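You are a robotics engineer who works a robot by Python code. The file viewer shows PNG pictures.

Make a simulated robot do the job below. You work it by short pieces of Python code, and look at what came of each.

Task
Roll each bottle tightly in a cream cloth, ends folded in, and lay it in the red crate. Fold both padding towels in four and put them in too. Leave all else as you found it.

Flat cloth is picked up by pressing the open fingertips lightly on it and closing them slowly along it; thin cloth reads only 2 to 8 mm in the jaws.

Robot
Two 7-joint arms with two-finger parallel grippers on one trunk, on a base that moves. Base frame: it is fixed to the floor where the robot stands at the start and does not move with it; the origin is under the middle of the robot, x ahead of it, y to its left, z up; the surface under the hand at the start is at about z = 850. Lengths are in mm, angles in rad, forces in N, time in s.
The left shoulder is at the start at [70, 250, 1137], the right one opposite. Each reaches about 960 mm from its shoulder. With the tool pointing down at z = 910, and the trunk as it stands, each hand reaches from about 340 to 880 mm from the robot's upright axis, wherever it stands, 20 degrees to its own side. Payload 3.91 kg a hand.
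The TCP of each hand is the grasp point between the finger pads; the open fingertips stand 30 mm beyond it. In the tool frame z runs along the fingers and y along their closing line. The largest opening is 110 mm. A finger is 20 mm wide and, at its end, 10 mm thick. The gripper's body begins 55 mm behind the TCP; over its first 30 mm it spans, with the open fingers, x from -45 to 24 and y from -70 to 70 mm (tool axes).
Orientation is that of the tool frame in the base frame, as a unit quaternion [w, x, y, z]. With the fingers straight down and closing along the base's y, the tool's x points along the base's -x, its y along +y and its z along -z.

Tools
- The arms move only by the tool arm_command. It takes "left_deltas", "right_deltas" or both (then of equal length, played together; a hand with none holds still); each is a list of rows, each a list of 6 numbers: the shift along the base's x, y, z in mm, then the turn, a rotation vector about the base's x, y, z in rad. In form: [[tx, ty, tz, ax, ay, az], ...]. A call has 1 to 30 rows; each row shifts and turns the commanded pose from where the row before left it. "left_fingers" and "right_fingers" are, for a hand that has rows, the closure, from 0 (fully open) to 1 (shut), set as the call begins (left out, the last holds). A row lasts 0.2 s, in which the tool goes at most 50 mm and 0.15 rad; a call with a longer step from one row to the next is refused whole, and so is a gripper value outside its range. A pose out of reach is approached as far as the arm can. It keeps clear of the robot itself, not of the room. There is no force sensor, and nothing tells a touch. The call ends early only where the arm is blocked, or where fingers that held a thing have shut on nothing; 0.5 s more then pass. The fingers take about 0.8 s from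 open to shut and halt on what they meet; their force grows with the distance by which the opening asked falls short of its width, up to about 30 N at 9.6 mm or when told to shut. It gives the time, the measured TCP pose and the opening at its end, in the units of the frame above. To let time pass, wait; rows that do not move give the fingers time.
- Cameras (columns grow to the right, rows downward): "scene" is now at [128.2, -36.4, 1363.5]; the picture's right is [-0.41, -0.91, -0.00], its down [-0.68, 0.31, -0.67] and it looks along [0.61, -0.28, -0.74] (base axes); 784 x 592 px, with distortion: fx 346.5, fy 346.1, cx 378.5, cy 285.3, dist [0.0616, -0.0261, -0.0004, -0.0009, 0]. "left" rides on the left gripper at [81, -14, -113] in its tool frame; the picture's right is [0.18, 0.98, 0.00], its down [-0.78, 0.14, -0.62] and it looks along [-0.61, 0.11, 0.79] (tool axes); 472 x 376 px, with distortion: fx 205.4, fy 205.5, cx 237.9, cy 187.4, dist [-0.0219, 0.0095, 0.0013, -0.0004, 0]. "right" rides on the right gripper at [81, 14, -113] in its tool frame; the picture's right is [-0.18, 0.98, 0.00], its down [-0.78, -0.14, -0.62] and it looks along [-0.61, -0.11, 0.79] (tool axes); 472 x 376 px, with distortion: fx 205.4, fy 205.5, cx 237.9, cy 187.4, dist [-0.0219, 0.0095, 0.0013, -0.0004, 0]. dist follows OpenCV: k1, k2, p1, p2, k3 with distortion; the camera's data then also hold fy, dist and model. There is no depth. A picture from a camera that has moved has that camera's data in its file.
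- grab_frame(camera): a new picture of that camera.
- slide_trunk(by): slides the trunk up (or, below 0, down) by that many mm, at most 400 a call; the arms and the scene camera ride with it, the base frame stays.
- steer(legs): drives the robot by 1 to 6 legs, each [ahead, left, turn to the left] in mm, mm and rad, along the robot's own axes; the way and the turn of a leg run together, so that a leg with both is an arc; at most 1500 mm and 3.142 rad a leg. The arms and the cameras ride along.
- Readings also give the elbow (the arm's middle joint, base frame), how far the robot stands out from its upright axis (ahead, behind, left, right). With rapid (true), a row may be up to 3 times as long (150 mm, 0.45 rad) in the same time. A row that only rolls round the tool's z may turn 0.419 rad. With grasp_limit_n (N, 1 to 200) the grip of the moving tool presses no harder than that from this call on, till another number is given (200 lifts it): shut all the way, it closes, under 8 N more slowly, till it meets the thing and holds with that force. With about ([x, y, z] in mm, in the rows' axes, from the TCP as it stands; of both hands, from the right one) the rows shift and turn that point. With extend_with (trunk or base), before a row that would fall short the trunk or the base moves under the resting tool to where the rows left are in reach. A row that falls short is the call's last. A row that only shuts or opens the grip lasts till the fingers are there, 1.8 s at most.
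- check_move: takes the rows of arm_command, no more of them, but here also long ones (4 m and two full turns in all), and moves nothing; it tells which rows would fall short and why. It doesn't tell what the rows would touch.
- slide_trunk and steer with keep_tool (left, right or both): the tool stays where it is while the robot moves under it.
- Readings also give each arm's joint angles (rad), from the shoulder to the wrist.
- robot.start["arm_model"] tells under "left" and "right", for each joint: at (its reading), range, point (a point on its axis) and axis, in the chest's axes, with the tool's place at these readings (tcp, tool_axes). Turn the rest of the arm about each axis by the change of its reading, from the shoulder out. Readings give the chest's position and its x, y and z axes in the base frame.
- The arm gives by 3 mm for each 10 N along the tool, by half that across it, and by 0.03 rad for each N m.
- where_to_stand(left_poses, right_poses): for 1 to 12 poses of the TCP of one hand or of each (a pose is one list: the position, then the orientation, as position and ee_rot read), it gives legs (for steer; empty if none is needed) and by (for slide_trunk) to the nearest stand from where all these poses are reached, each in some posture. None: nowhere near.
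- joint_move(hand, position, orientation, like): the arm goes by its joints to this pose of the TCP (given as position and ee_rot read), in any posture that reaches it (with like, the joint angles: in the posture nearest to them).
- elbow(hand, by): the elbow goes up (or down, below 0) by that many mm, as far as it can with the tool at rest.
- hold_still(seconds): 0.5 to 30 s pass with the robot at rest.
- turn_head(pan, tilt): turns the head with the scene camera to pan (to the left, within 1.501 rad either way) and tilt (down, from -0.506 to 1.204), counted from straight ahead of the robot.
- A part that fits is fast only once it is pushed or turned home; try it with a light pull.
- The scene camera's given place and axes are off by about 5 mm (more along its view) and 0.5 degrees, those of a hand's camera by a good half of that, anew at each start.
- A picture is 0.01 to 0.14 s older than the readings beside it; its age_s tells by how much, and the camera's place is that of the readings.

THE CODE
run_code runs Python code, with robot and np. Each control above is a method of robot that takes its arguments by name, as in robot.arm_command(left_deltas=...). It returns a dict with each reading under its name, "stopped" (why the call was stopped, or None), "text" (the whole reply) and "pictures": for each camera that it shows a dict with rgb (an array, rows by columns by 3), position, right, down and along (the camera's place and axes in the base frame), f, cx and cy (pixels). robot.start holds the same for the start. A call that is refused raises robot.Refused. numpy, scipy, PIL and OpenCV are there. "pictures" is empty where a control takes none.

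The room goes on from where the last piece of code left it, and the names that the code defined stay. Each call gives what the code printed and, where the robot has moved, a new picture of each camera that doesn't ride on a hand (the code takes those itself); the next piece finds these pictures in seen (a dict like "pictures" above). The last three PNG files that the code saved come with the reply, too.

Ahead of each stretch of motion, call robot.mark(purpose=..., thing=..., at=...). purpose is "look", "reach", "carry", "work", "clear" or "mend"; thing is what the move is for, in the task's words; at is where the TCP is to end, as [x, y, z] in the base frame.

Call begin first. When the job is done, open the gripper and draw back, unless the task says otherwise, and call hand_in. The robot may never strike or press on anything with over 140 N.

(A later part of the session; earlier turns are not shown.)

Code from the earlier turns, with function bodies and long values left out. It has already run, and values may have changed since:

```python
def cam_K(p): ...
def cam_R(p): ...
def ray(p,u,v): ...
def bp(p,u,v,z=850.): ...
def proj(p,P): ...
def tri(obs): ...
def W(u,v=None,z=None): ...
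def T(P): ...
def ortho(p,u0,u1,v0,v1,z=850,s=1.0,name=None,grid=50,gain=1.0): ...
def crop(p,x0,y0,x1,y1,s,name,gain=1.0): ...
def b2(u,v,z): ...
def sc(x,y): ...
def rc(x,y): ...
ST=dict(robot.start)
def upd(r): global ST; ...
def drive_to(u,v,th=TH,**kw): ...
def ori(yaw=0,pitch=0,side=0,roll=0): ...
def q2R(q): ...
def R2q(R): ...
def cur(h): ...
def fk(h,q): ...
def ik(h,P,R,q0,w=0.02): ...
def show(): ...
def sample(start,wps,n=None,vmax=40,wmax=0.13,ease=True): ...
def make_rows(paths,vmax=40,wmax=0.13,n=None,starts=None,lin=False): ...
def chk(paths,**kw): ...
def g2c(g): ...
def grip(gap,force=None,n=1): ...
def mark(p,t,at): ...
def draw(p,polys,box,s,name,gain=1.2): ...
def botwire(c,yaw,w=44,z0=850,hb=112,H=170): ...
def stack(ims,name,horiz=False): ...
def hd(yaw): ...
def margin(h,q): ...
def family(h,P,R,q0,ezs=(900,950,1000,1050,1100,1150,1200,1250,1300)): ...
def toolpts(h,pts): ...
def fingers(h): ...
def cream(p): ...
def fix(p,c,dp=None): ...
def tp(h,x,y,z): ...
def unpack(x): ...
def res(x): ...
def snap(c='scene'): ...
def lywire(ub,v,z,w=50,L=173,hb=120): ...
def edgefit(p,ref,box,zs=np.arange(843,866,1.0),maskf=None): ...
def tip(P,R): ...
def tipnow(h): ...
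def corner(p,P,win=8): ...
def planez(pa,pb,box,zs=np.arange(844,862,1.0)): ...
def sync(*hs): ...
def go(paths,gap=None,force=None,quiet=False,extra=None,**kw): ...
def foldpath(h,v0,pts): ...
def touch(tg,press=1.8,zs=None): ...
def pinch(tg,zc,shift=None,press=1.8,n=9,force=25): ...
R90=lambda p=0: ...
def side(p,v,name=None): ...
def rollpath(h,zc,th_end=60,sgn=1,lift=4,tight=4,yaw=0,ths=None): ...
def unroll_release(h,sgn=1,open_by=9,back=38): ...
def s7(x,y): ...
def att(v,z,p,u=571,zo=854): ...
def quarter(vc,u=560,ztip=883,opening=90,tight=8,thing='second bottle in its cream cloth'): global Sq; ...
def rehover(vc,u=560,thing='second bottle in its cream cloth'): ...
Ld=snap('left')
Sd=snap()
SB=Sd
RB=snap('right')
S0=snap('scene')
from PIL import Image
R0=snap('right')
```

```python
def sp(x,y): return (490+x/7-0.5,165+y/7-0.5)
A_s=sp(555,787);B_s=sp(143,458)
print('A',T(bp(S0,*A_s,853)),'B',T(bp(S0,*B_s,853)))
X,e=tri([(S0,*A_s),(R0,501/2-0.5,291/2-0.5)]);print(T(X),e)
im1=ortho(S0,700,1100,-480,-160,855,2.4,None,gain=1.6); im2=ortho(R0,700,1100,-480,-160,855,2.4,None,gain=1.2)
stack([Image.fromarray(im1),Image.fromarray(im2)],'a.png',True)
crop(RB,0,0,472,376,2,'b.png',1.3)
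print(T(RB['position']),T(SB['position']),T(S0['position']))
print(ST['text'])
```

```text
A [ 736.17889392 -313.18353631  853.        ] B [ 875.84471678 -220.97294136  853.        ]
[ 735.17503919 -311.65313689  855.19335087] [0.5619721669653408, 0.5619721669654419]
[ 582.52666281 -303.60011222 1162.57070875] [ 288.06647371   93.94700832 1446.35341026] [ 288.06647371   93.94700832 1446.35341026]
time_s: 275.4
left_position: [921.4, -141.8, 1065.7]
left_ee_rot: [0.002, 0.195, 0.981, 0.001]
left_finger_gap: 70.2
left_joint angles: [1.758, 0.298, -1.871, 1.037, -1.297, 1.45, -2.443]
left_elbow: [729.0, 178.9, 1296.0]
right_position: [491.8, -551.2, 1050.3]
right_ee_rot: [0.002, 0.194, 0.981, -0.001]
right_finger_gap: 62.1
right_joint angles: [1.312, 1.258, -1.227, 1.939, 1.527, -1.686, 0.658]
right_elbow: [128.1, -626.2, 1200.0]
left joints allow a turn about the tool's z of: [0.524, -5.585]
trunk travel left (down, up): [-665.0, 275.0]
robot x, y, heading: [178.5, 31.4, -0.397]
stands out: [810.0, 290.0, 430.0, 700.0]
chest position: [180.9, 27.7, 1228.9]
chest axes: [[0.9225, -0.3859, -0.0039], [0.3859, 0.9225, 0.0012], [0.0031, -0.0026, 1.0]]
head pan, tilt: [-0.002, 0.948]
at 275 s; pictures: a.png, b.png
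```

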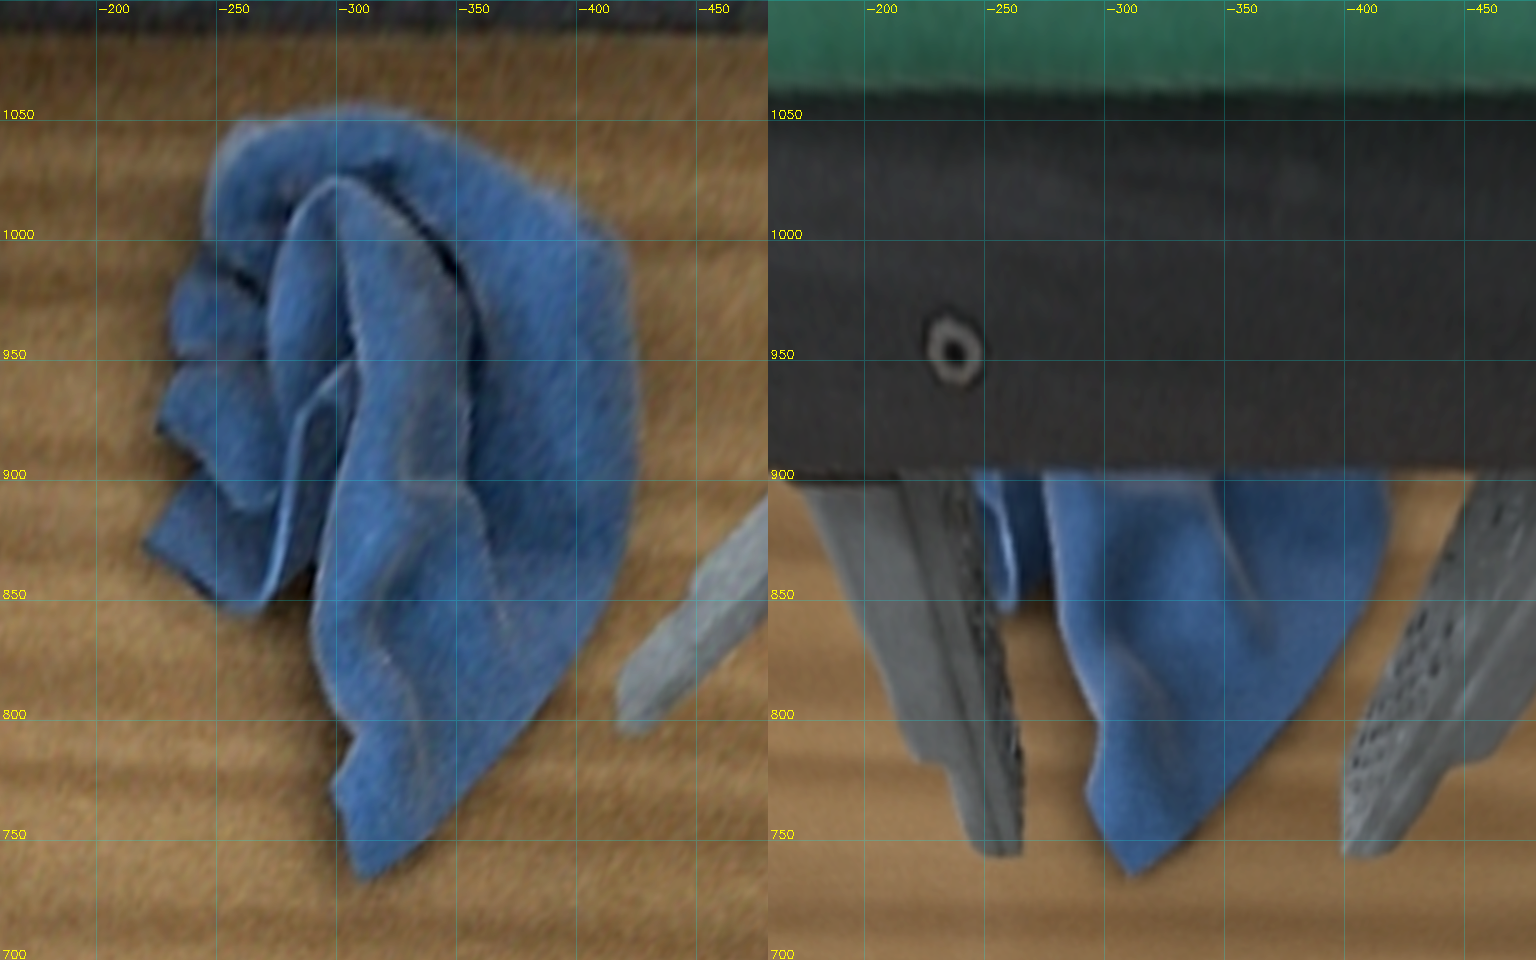

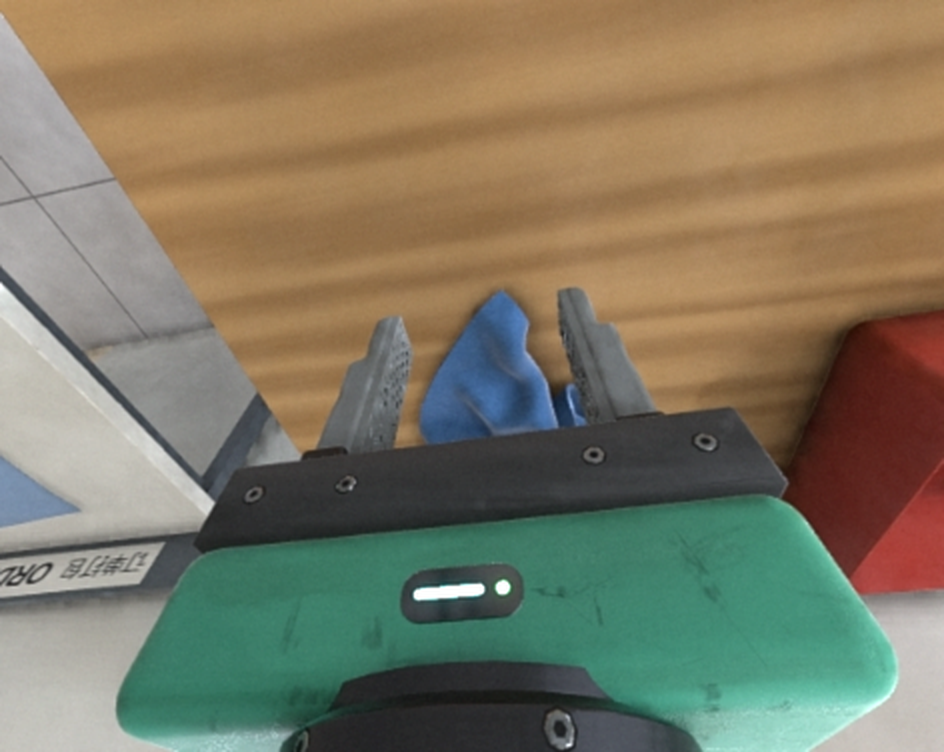

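```python
mark('reach','blue towel',[868,-232,930])
r=drive_to(145,-215,keep_tool='right'); sync(); show()
S1=snap('scene'); L1=snap('left')
crop(L1,0,0,472,376,2,'b.png',1.3)
ortho(S1,700,1100,-480,-160,855,2.6,'a.png',gain=1.6)
```

```text
base [ 142.1 -221.4] 0.006 None
left [ 897.9  -89.4 1064.9] z-axis [ 0.  0. -1.] y-axis [-0.  1.  0.] gap 70.2 q [ 1.76  0.3  -1.87  1.04 -1.3   1.45 -2.44] elb [ 596.  131. 1296.]
right [ 668.  -320.5 1050.8] z-axis [ 0.   -0.01 -1.  ] y-axis [-0.01  1.   -0.01] gap 62.1 q [ 1.38  0.56 -1.3   1.93  1.47 -1.78  1.33] elb [ 558. -667. 1168.]
at 282 s; pictures: scene, b.png, a.png
```

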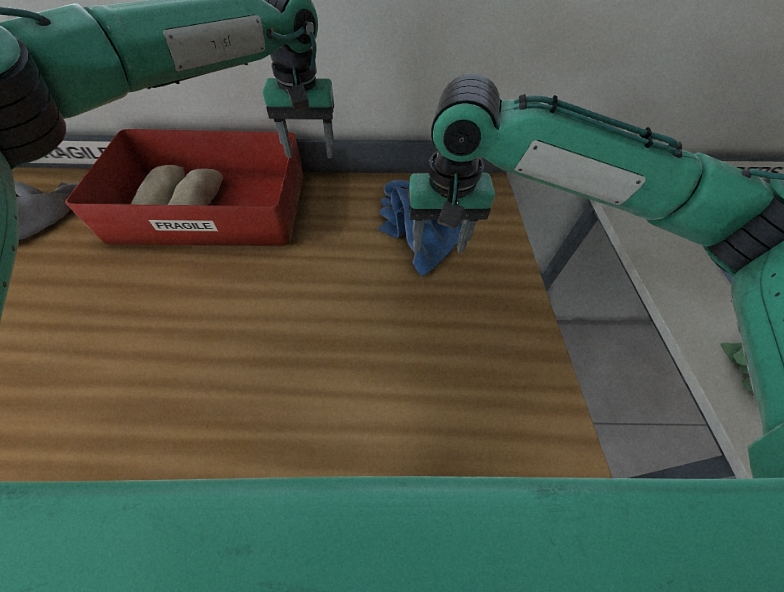

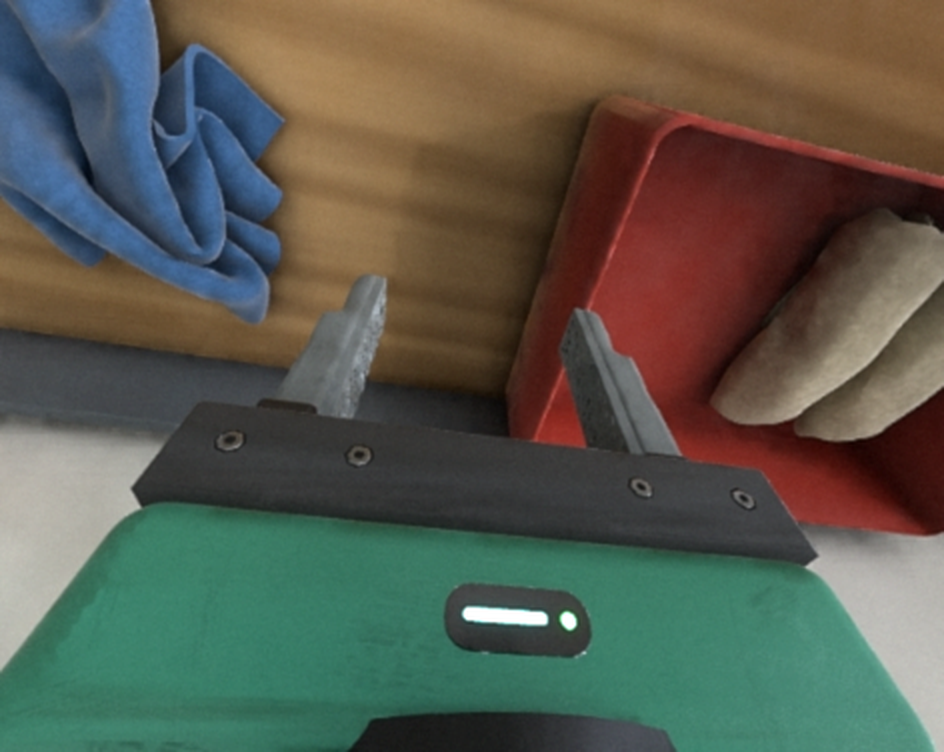

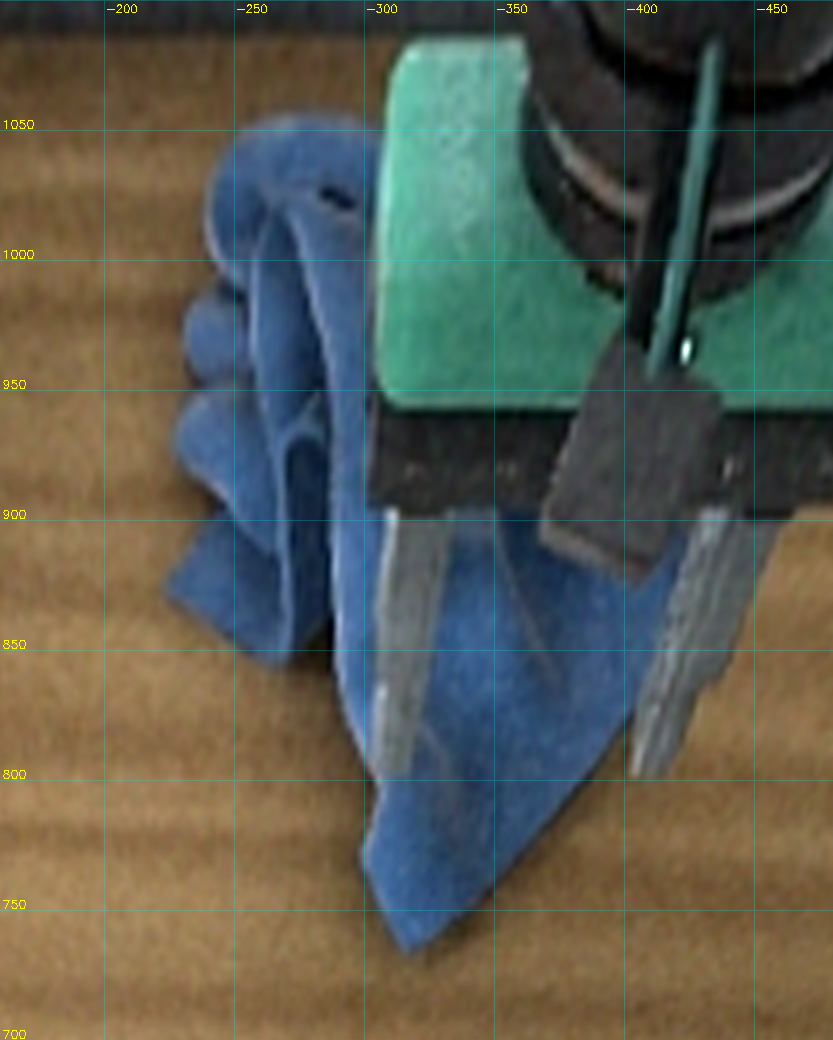

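```python
crop(L1,40,0,170,170,6,'b.png',1.4)
ortho(L1,780,1060,-380,-180,853,3.5,'a.png',gain=1.3,grid=20)
X,e=tri([(L1,285/2-0.5,120/2-0.5),(S0,*B_s)]);print(T(X),e)
RBq=ori(-35); RAq=ori(-60)
pl={'left':[tip([880,-190,975],ori(-22)),tip([868,-238,905],RBq)],'right':[tip([665,-375,975],ori(-38)),tip([670,-400,930],RAq)]}
chk(pl)
```

```text
[ 874.92435309 -223.1045476   854.27387701] [2.553906037871427, 2.553906037871321]
9 rows: every row is in reach
at 282 s; pictures: scene, b.png, a.png
```

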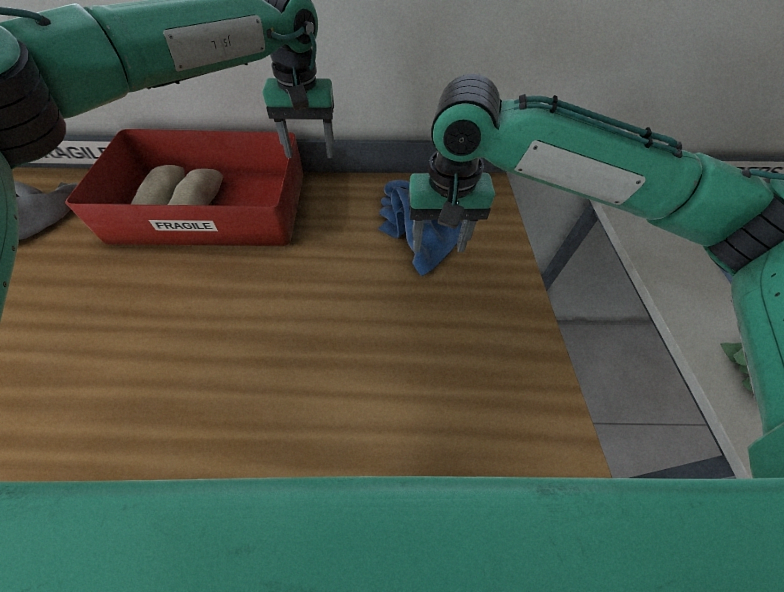

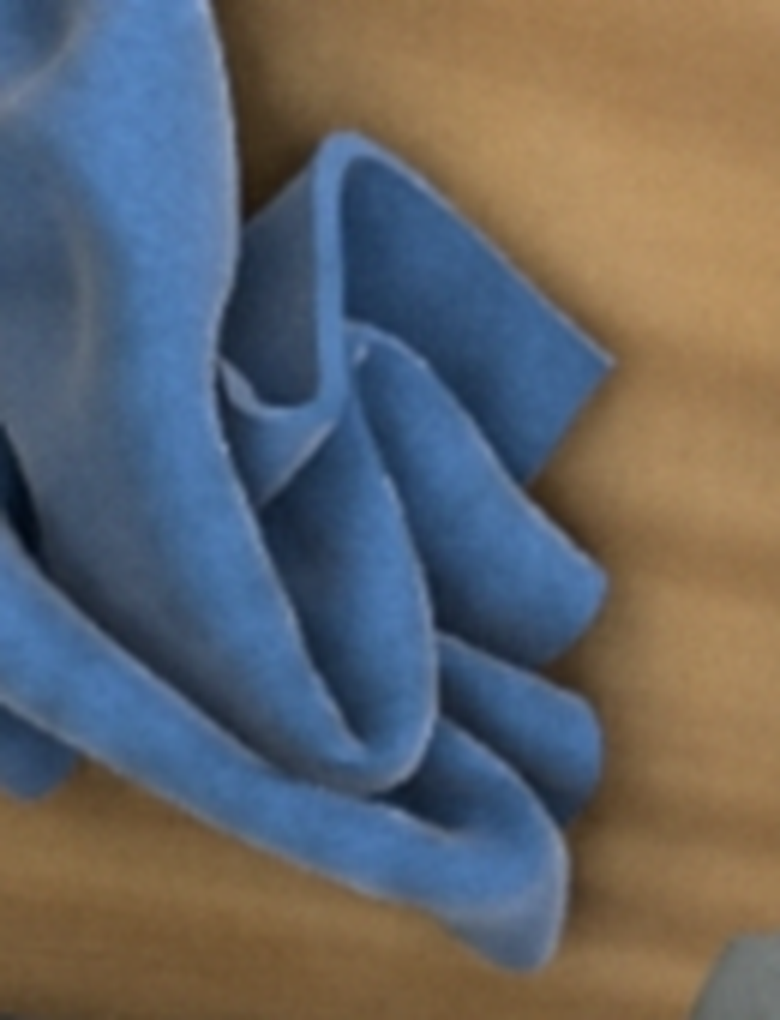

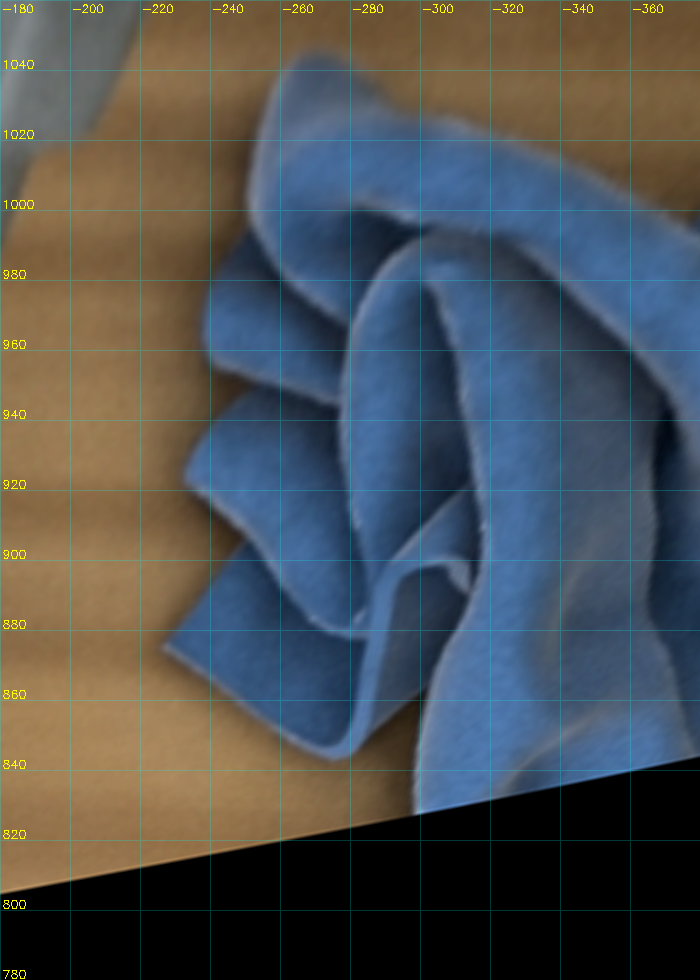

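```python
RBq=ori(-32); RAq=ori(-60)
mark('reach','blue towel',[870,-244,882])
pl={'left':[tip([884,-185,975],ori(-20)),tip([877,-232,882],RBq)],'right':[tip([668,-368,975],ori(-38)),tip([672,-390,925],RAq)]}
go(pl,gap={'left':34,'right':38})
L2=snap('left')
im=ortho(L2,820,930,-300,-190,853,8,None,gain=1.3,grid=10)
Image.fromarray(im).save('a.png')
draw(L2,fingers('left'),(0,0,472,376),2,'b.png')
```

```text
left 9 rows -> tcp [ 876.7 -233.6  912. ] tip [ 876.6 -233.5  882. ] err [-0.3 -1.6  0. ] 0.006 gap 34.1 t 284.3
right 9 rows -> tcp [ 672.3 -391.8  954.7] tip [ 672.2 -391.7  924.7] err [ 0.3 -1.8 -0.3] 0.005 gap 38.2 t 284.3
at 284 s; pictures: scene, a.png, b.png
```

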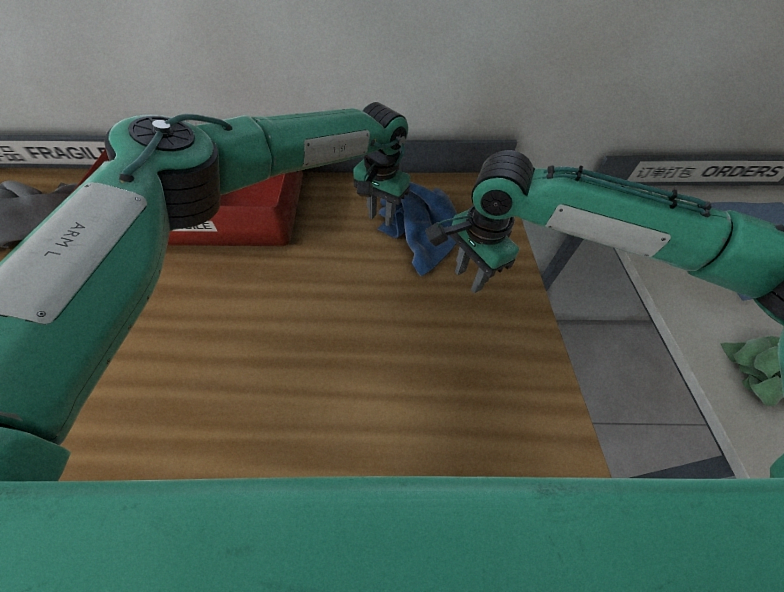

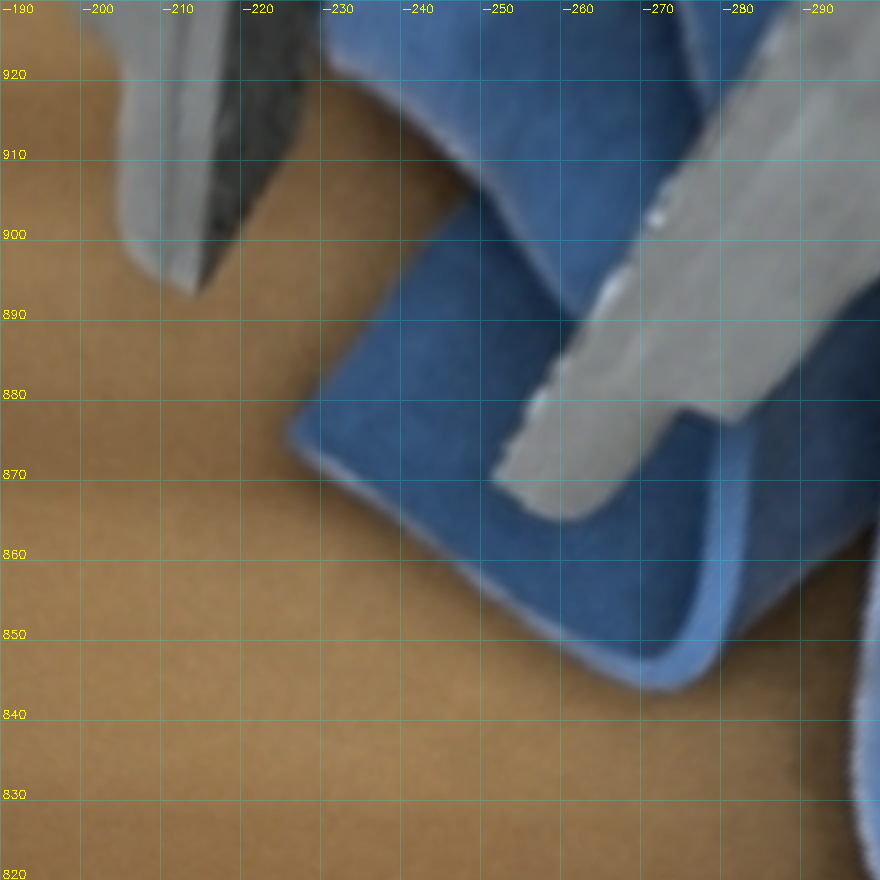

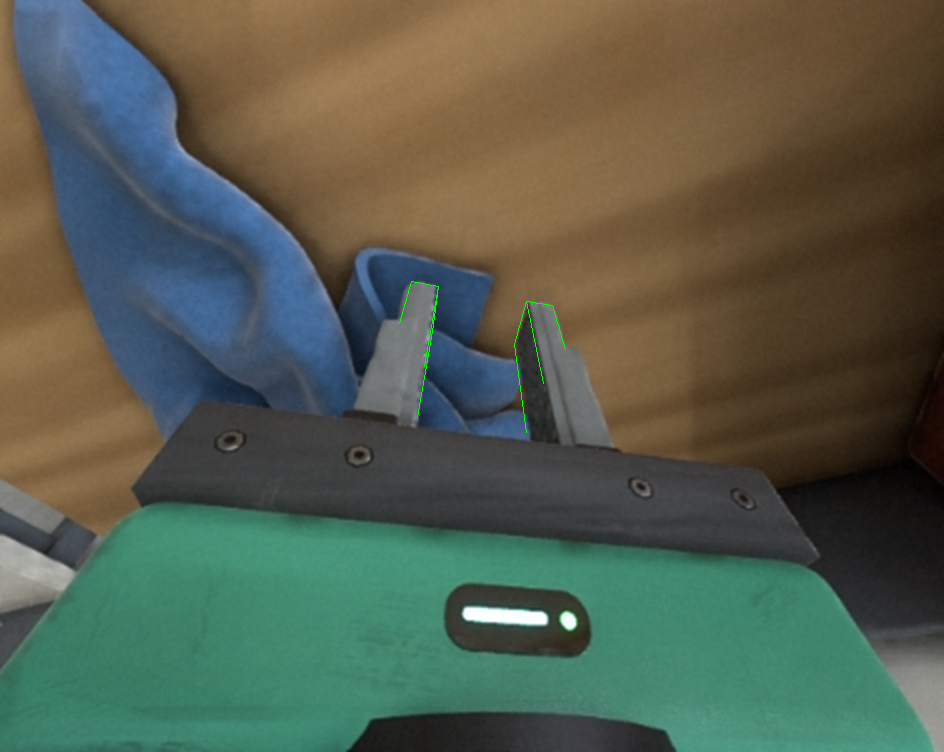

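```python
RBq=ori(-35)
mark('reach','blue towel',[869,-246,882])
go({'left':[tip([873,-240,866],RBq),tip([869,-246,858],RBq)]},vmax=15,quiet=True)
tg={'left':(869,-246,RBq)}
zc=touch(tg,zs={'left':852})
pinch(tg,zc,shift={'left':(-0.58*11,-0.81*11)})
L3=snap('left'); draw(L3,fingers('left'),(120,80,340,260),4,'b.png')
```

```text
contact {'left': 851.9} cmd {'left': 849.5}
slow {'left': 9.9}
{'left': (4.7, array([ 862.7, -255.7,  882.5]))} None
at 290 s; pictures: scene, b.png
```

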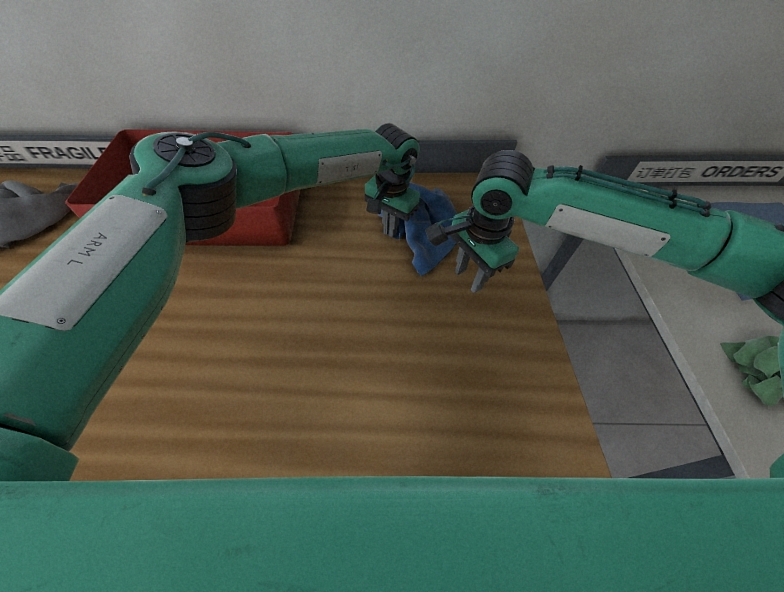

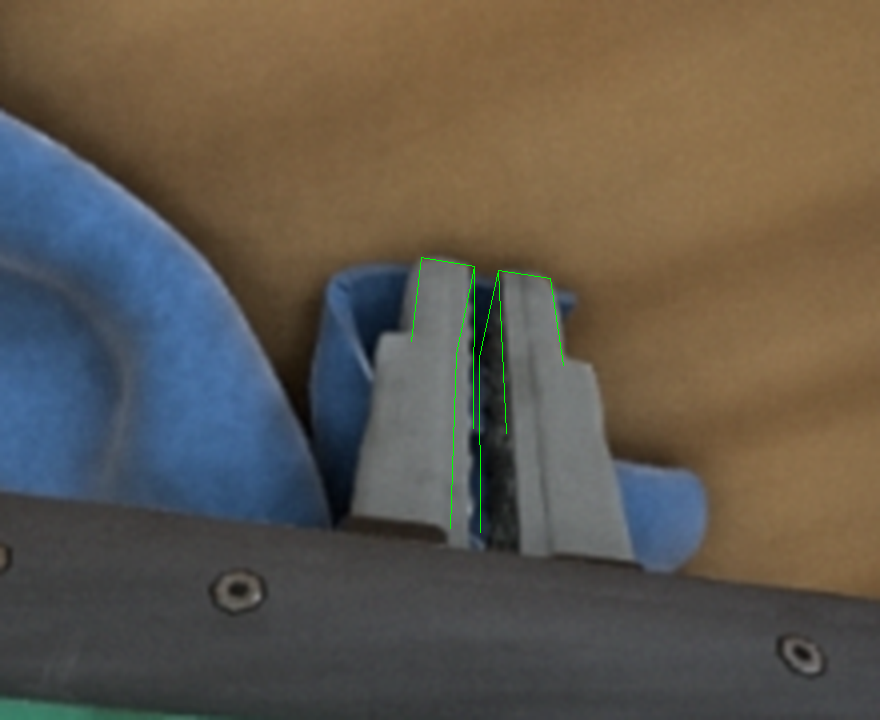

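```python
RAq=ori(-68)
mark('reach','blue towel',[752,-313,885])
pl={'left':[tip([862,-235,880],ori(-30)),tip([865,-165,905],ori(-12))],'right':[tip([690,-370,915],ori(-63)),tip([745,-318,892],RAq)]}
r=chk(pl)
if 'every row' in r['text']:
    go(pl,vmax=25)
R3=snap('right'); L3=snap('left')
ortho(R3,700,820,-370,-260,857,7,'a.png',gain=1.3,grid=10)
stack([draw(L3,fingers('left'),(0,0,472,260),2,None),draw(R3,fingers('right'),(0,0,472,260),2,None)],'b.png')
```

```text
4 rows: every row is in reach
left 5 rows -> tcp [ 864.8 -165.6  934.5] tip [ 864.9 -165.7  904.5] err [-0.2 -0.6 -0.5] 0.007 gap 3.4 t 292.3
right 5 rows -> tcp [ 745.6 -319.7  921.7] tip [ 745.5 -319.8  891.7] err [ 0.6 -1.7 -0.3] 0.005 gap 38.2 t 292.3
at 292 s; pictures: scene, a.png, b.png
```

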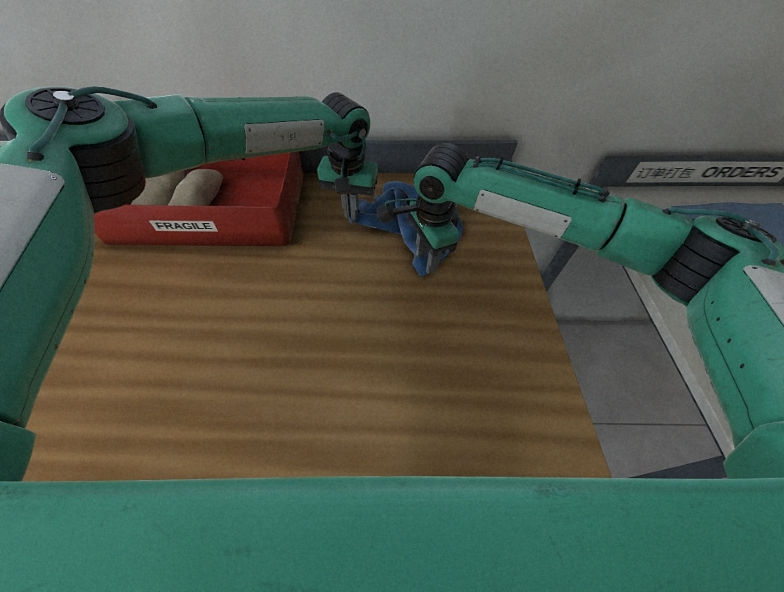

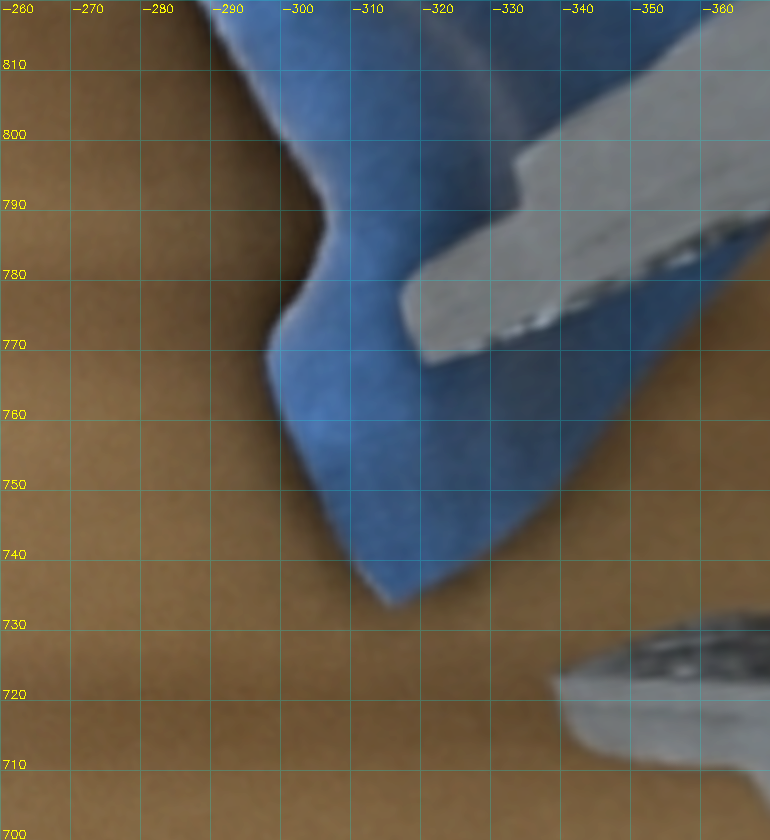

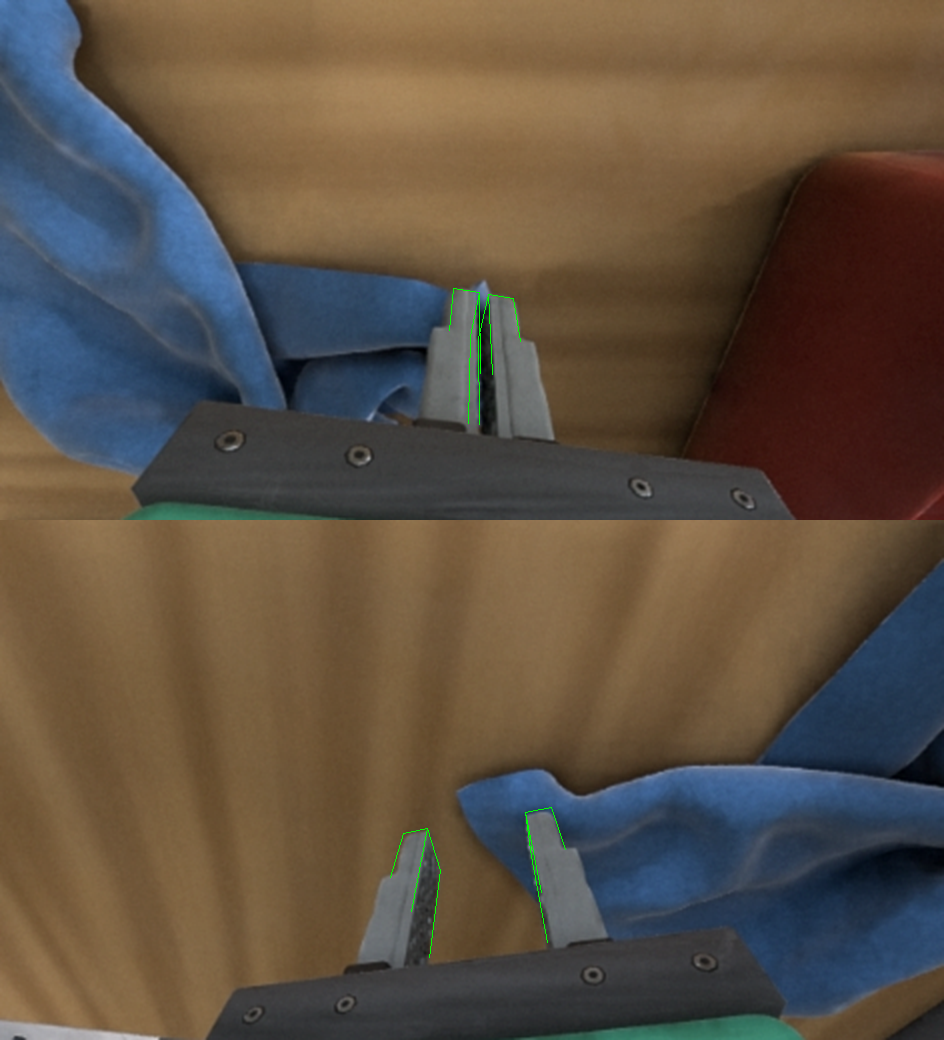

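```python
RAq=ori(-65)
mark('reach','blue towel',[759,-313,886])
go({'right':[tip([758,-313,864],RAq)]},gap={'right':44},vmax=15,quiet=True)
tg={'right':(759,-313,RAq)}
zc=touch(tg,zs={'right':857})
pinch(tg,zc,shift={'right':(0.9*13,0.42*13)},press=2.2)
R4=snap('right'); draw(R4,fingers('right'),(140,80,360,260),4,'b.png')
```

```text
contact {'right': 859.7} cmd {'right': 854.5}
slow {'right': 12.0}
{'right': (4.4, array([ 770.9, -308.5,  890.7]))} None
at 297 s; pictures: scene, b.png
```

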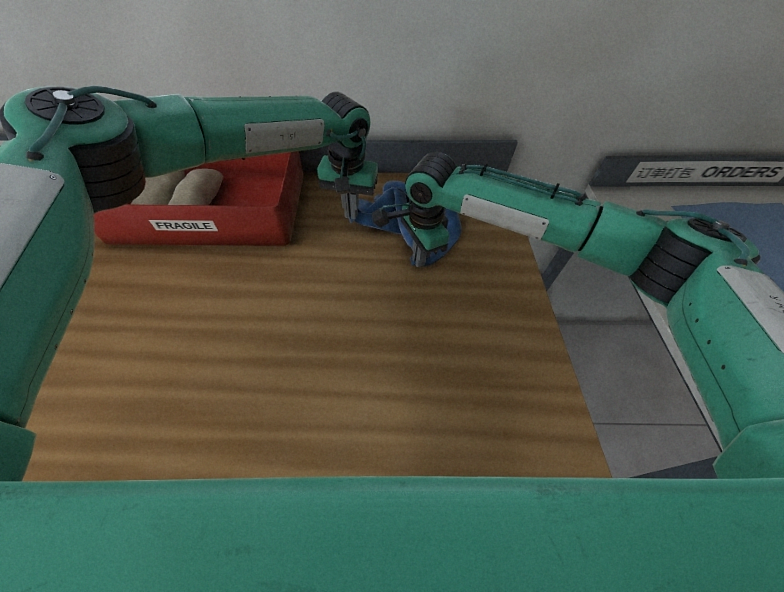

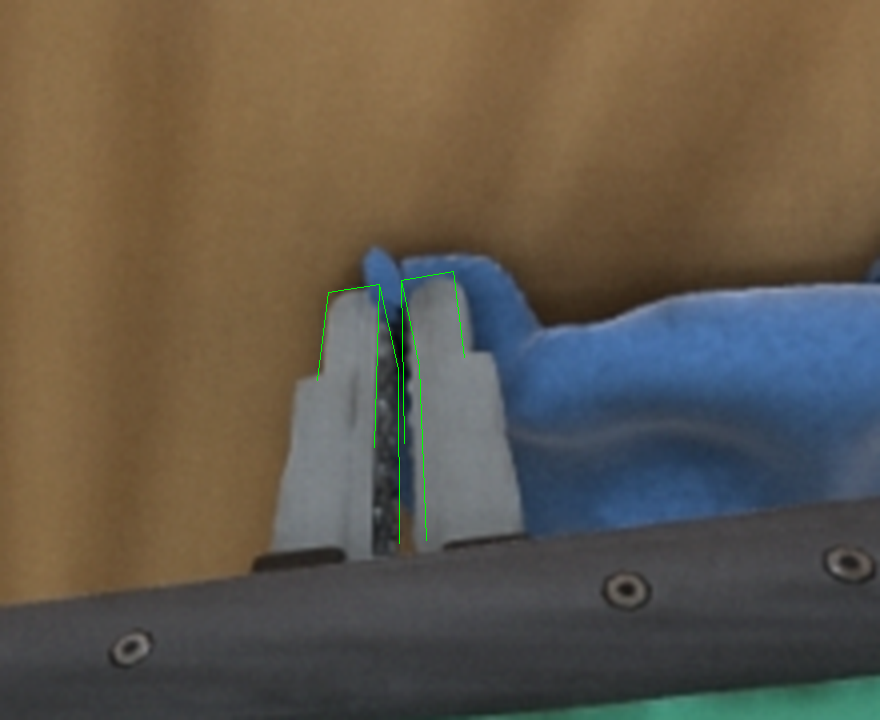

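```python
mark('work','blue towel',[715,-290,1160])
pl={'left':[tip([845,-155,950],ori(-9,3)),tip([790,-138,1040],ori(-4,10)),tip([720,-125,1140],ori(0,20))],
    'right':[tip([768,-325,905],ori(-55,3)),tip([752,-395,1020],ori(-25,10)),tip([720,-455,1140],ori(0,20))]}
r=chk(pl)
if 'every row' in r['text']:
    go(pl,vmax=28)
S2=snap('scene'); R4=snap('right'); L4=snap('left')
crop(S2,230,20,630,320,2.5,'a.png',1.5)
stack([draw(L4,[],(0,0,472,260),2,None),draw(R4,[],(0,0,472,260),2,None)],'b.png')
```

```text
10 rows: every row is in reach
left 12 rows -> tcp [ 708.4 -126.8 1169.3] tip [ 718.7 -126.8 1141.1] err [-1.3 -1.8  1.1] 0.004 gap 3.4 t 299.6
right 12 rows -> tcp [ 709.4 -456.4 1168.5] tip [ 719.8 -456.3 1140.3] err [-0.3 -1.4  0.3] 0.005 gap 4.2 t 299.6
at 301 s; pictures: scene, a.png, b.png
```

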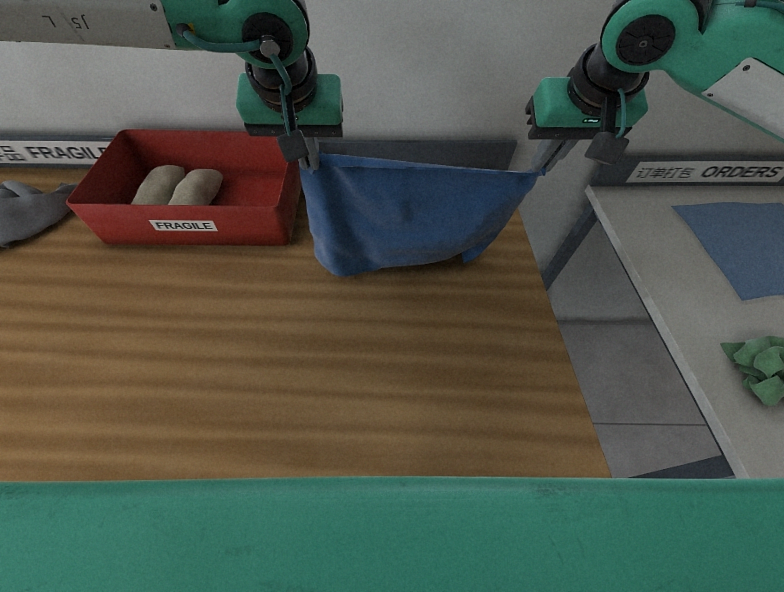

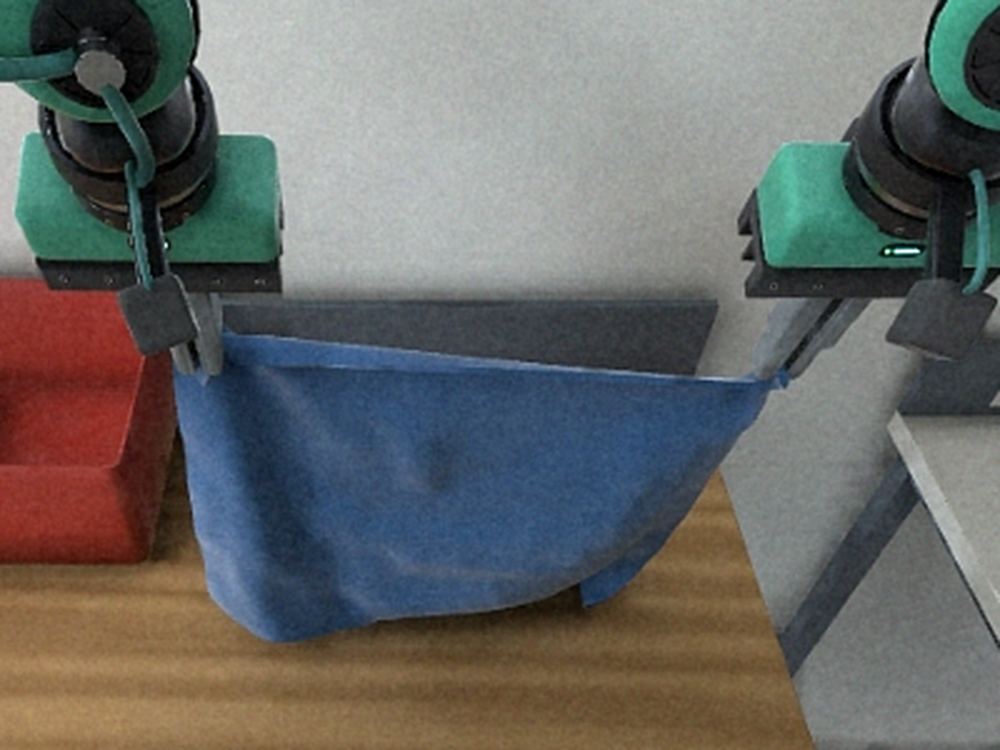

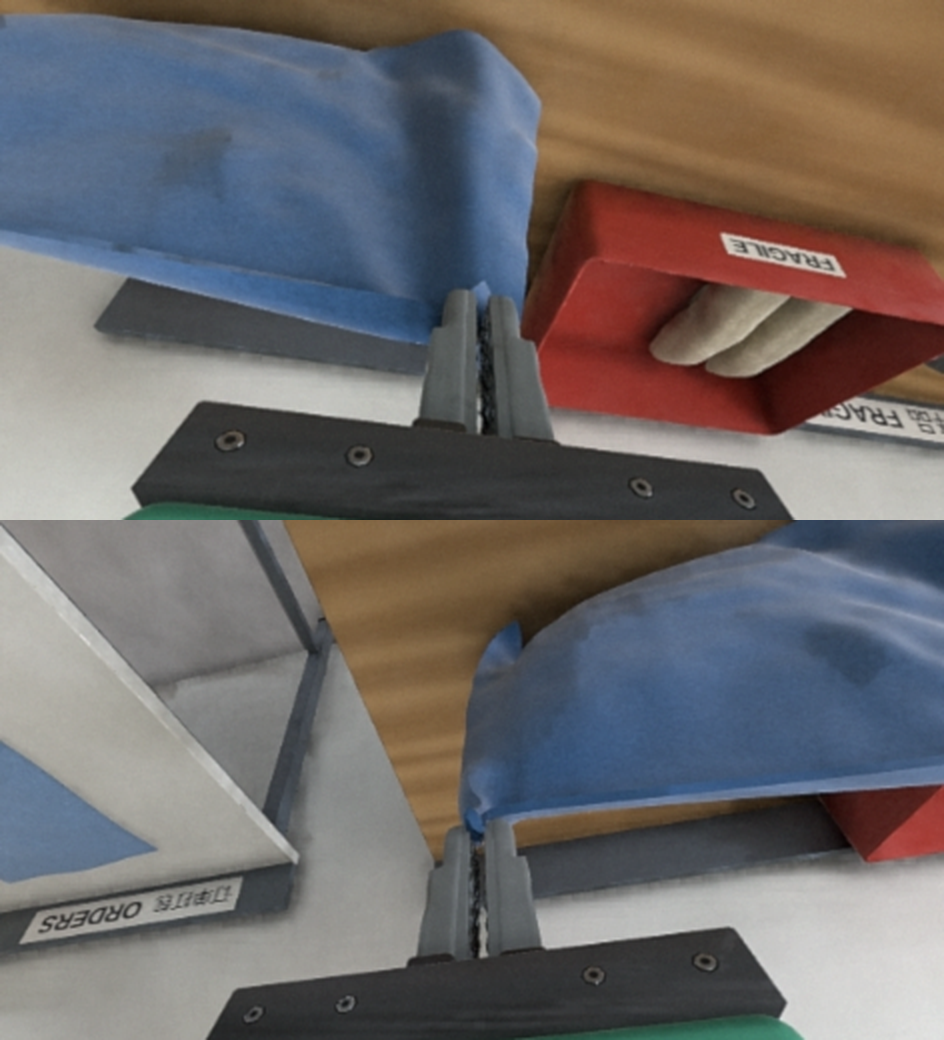

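```python
mark('work','blue towel',[640,-290,1275])
pl={'left':[tip([690,-130,1210],ori(0,22)),tip([640,-130,1255],ori(0,25))],
    'right':[tip([690,-450,1210],ori(0,22)),tip([640,-450,1255],ori(0,25))]}
r=chk(pl)
if 'every row' in r['text']:
    go(pl,vmax=22)
S2=snap('scene'); R4=snap('right'); L4=snap('left'); show()
crop(S2,200,0,680,380,2.2,'a.png',1.5)
stack([draw(L4,[],(0,0,472,260),2,None),draw(R4,[],(0,0,472,260),2,None)],'b.png')
```

```text
4 rows: every row is in reach
left 7 rows -> tcp [ 626.4 -131.8 1282.5] tip [ 639.  -131.9 1255.3] err [-1.  -1.8  0.3] 0.006 gap 3.4 t 304.0
right 7 rows -> tcp [ 628.3 -452.1 1281.6] tip [ 640.9 -452.  1254.4] err [ 1.  -2.1 -0.6] 0.005 gap 4.2 t 304.0
left [ 626.4 -131.8 1282.5] z-axis [ 0.42 -0.   -0.91] y-axis [ 0.01  1.   -0.  ] gap 3.4 q [ 2.3   0.58 -1.71  2.07 -1.35  1.48 -1.69] elb [ 472.  234. 1457.]
right [ 628.3 -452.1 1281.6] z-axis [ 0.42  0.01 -0.91] y-axis [-0.  1.  0.] gap 4.2 q [ 1.88  0.94 -1.22  2.16  1.64 -1.81  1.22] elb [ 452. -782. 1312.]
at 305 s; pictures: scene, a.png, b.png
```

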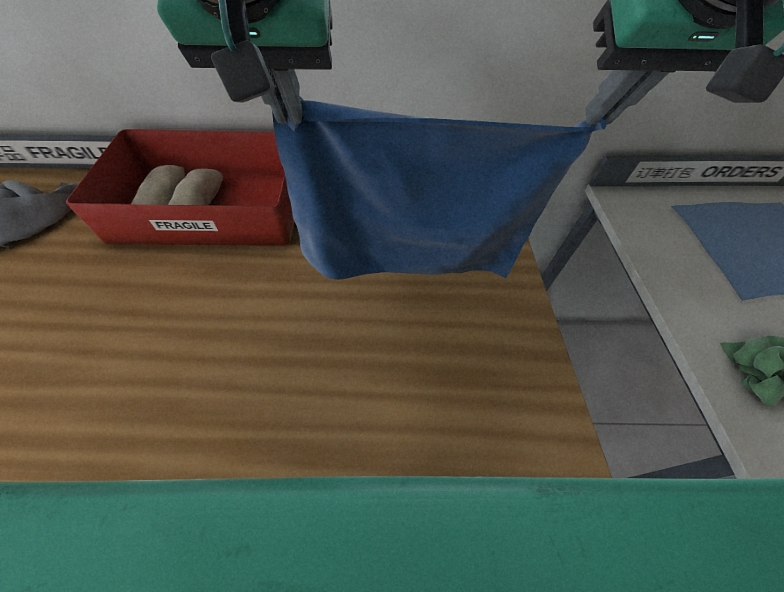

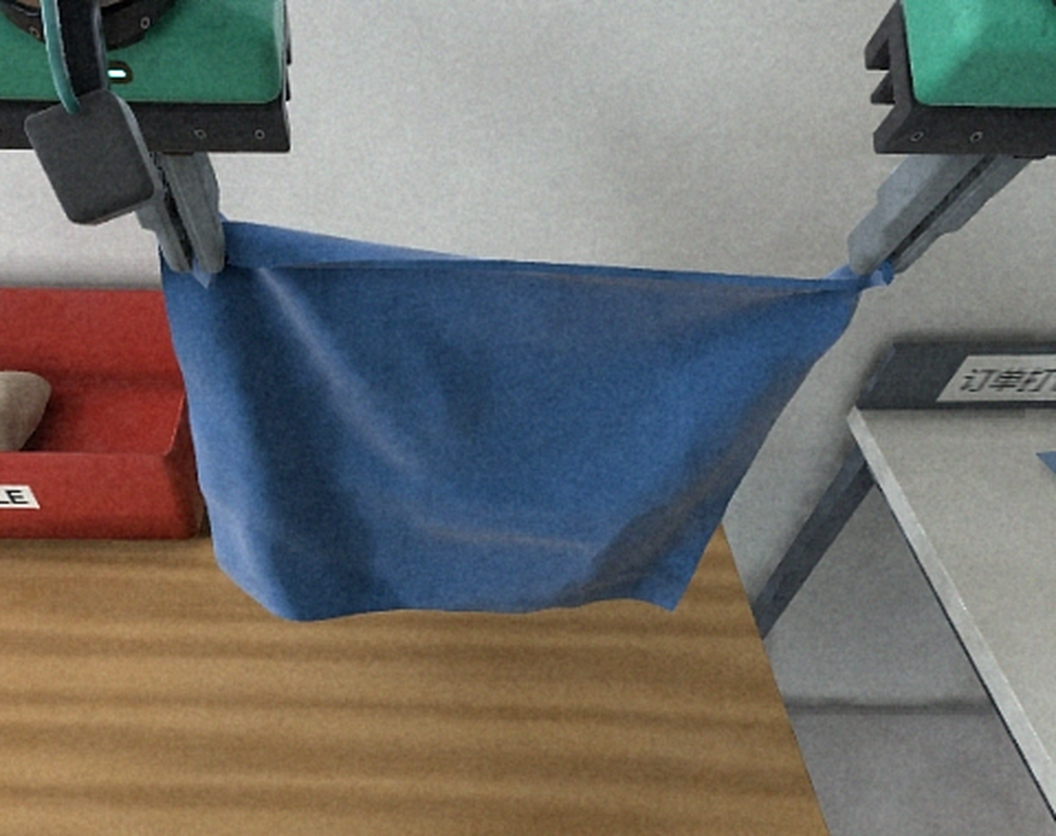

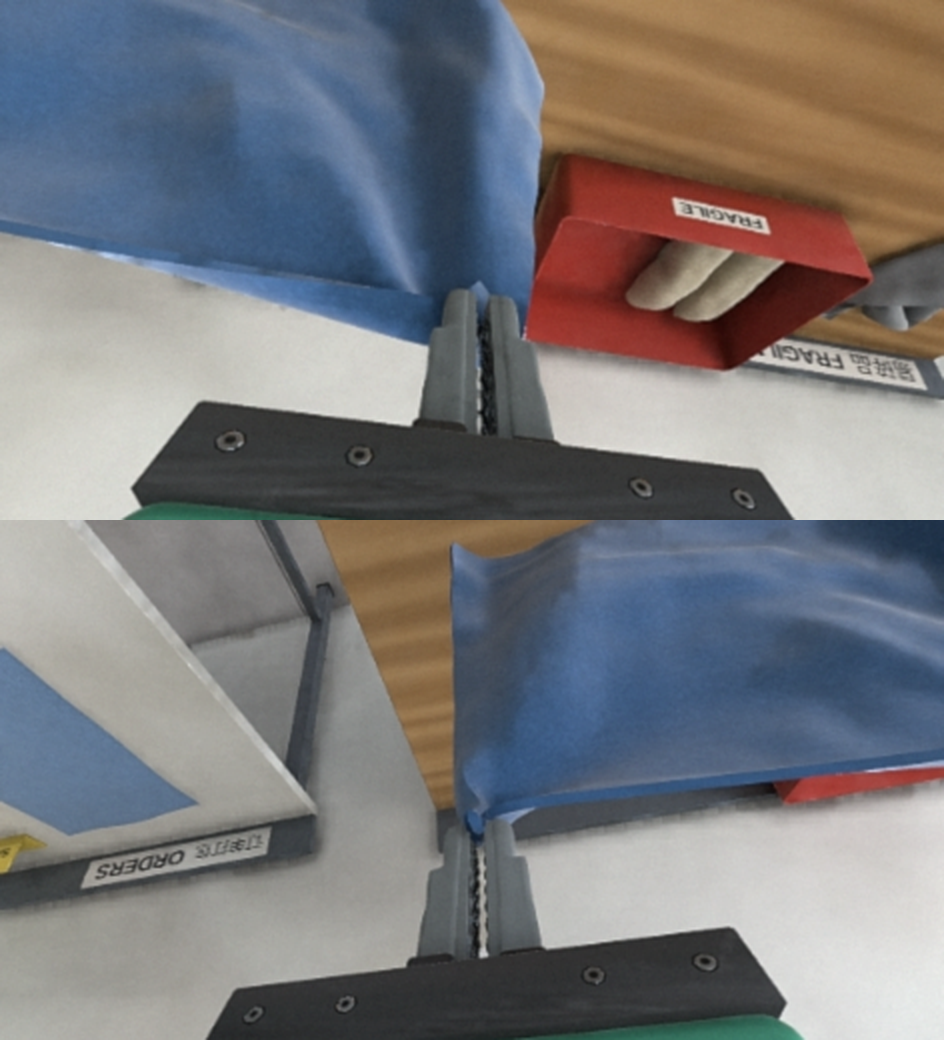

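```python
def s2(x,y): return (200+x/2.2-0.5,y/2.2-0.5)
X,e=tri([(S2,*s2(674,611)),(R4,455/2-0.5,(544-520)/2-0.5)]);print('D',T(X).round(),e)
X,e=tri([(S2,*s2(217,562)),(L4,543/2-0.5,85/2-0.5)]);print('C?',T(X).round(),e)
for x,y in[(295,621),(400,610),(520,613),(620,598)]:
    print(T(bp(S2,*s2(x,y),925)).round())
```

```text
D [ 658. -450.  951.] [3.349589907094654, 3.3495899070948623]
C? [688. -86. 975.] [4.477194703035579, 4.477194703035612]
[ 664. -141.  925.]
[ 676. -230.  925.]
[ 673. -333.  925.]
[ 689. -421.  925.]
at 305 s; pictures: none, as the robot has not moved
```

```python
mark('work','blue towel',[845,-290,1020])
pts=[(640,1205,20),(655,1165,14),(700,1135,8),(775,1062,0),(845,990,0)]
pl={'left':[tip([u,-130,z-2],ori(0,p)) for u,z,p in pts],'right':[tip([u,-450,z+2],ori(0,p)) for u,z,p in pts]}
r=chk(pl)
if 'every row' in r['text']:
    go(pl,vmax=24)
S3=snap('scene'); R5=snap('right'); L5=snap('left')
ortho(S3,600,950,-520,-40,854,2.2,'a.png',gain=1.5)
stack([draw(L5,[],(0,0,472,260),2,None),draw(R5,[],(0,0,472,260),2,None)],'b.png')
```

```text
9 rows: every row is in reach
left 15 rows -> tcp [ 843.7 -131.3 1018.6] tip [ 843.7 -131.3  988.6] err [-1.3 -1.3  0.6] 0.002 gap 3.4 t 309.4
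right 15 rows -> tcp [ 845.4 -451.7 1021.3] tip [ 845.6 -451.6  991.3] err [ 0.4 -1.7 -0.7] 0.007 gap 4.2 t 309.4
at 309 s; pictures: scene, a.png, b.png
```

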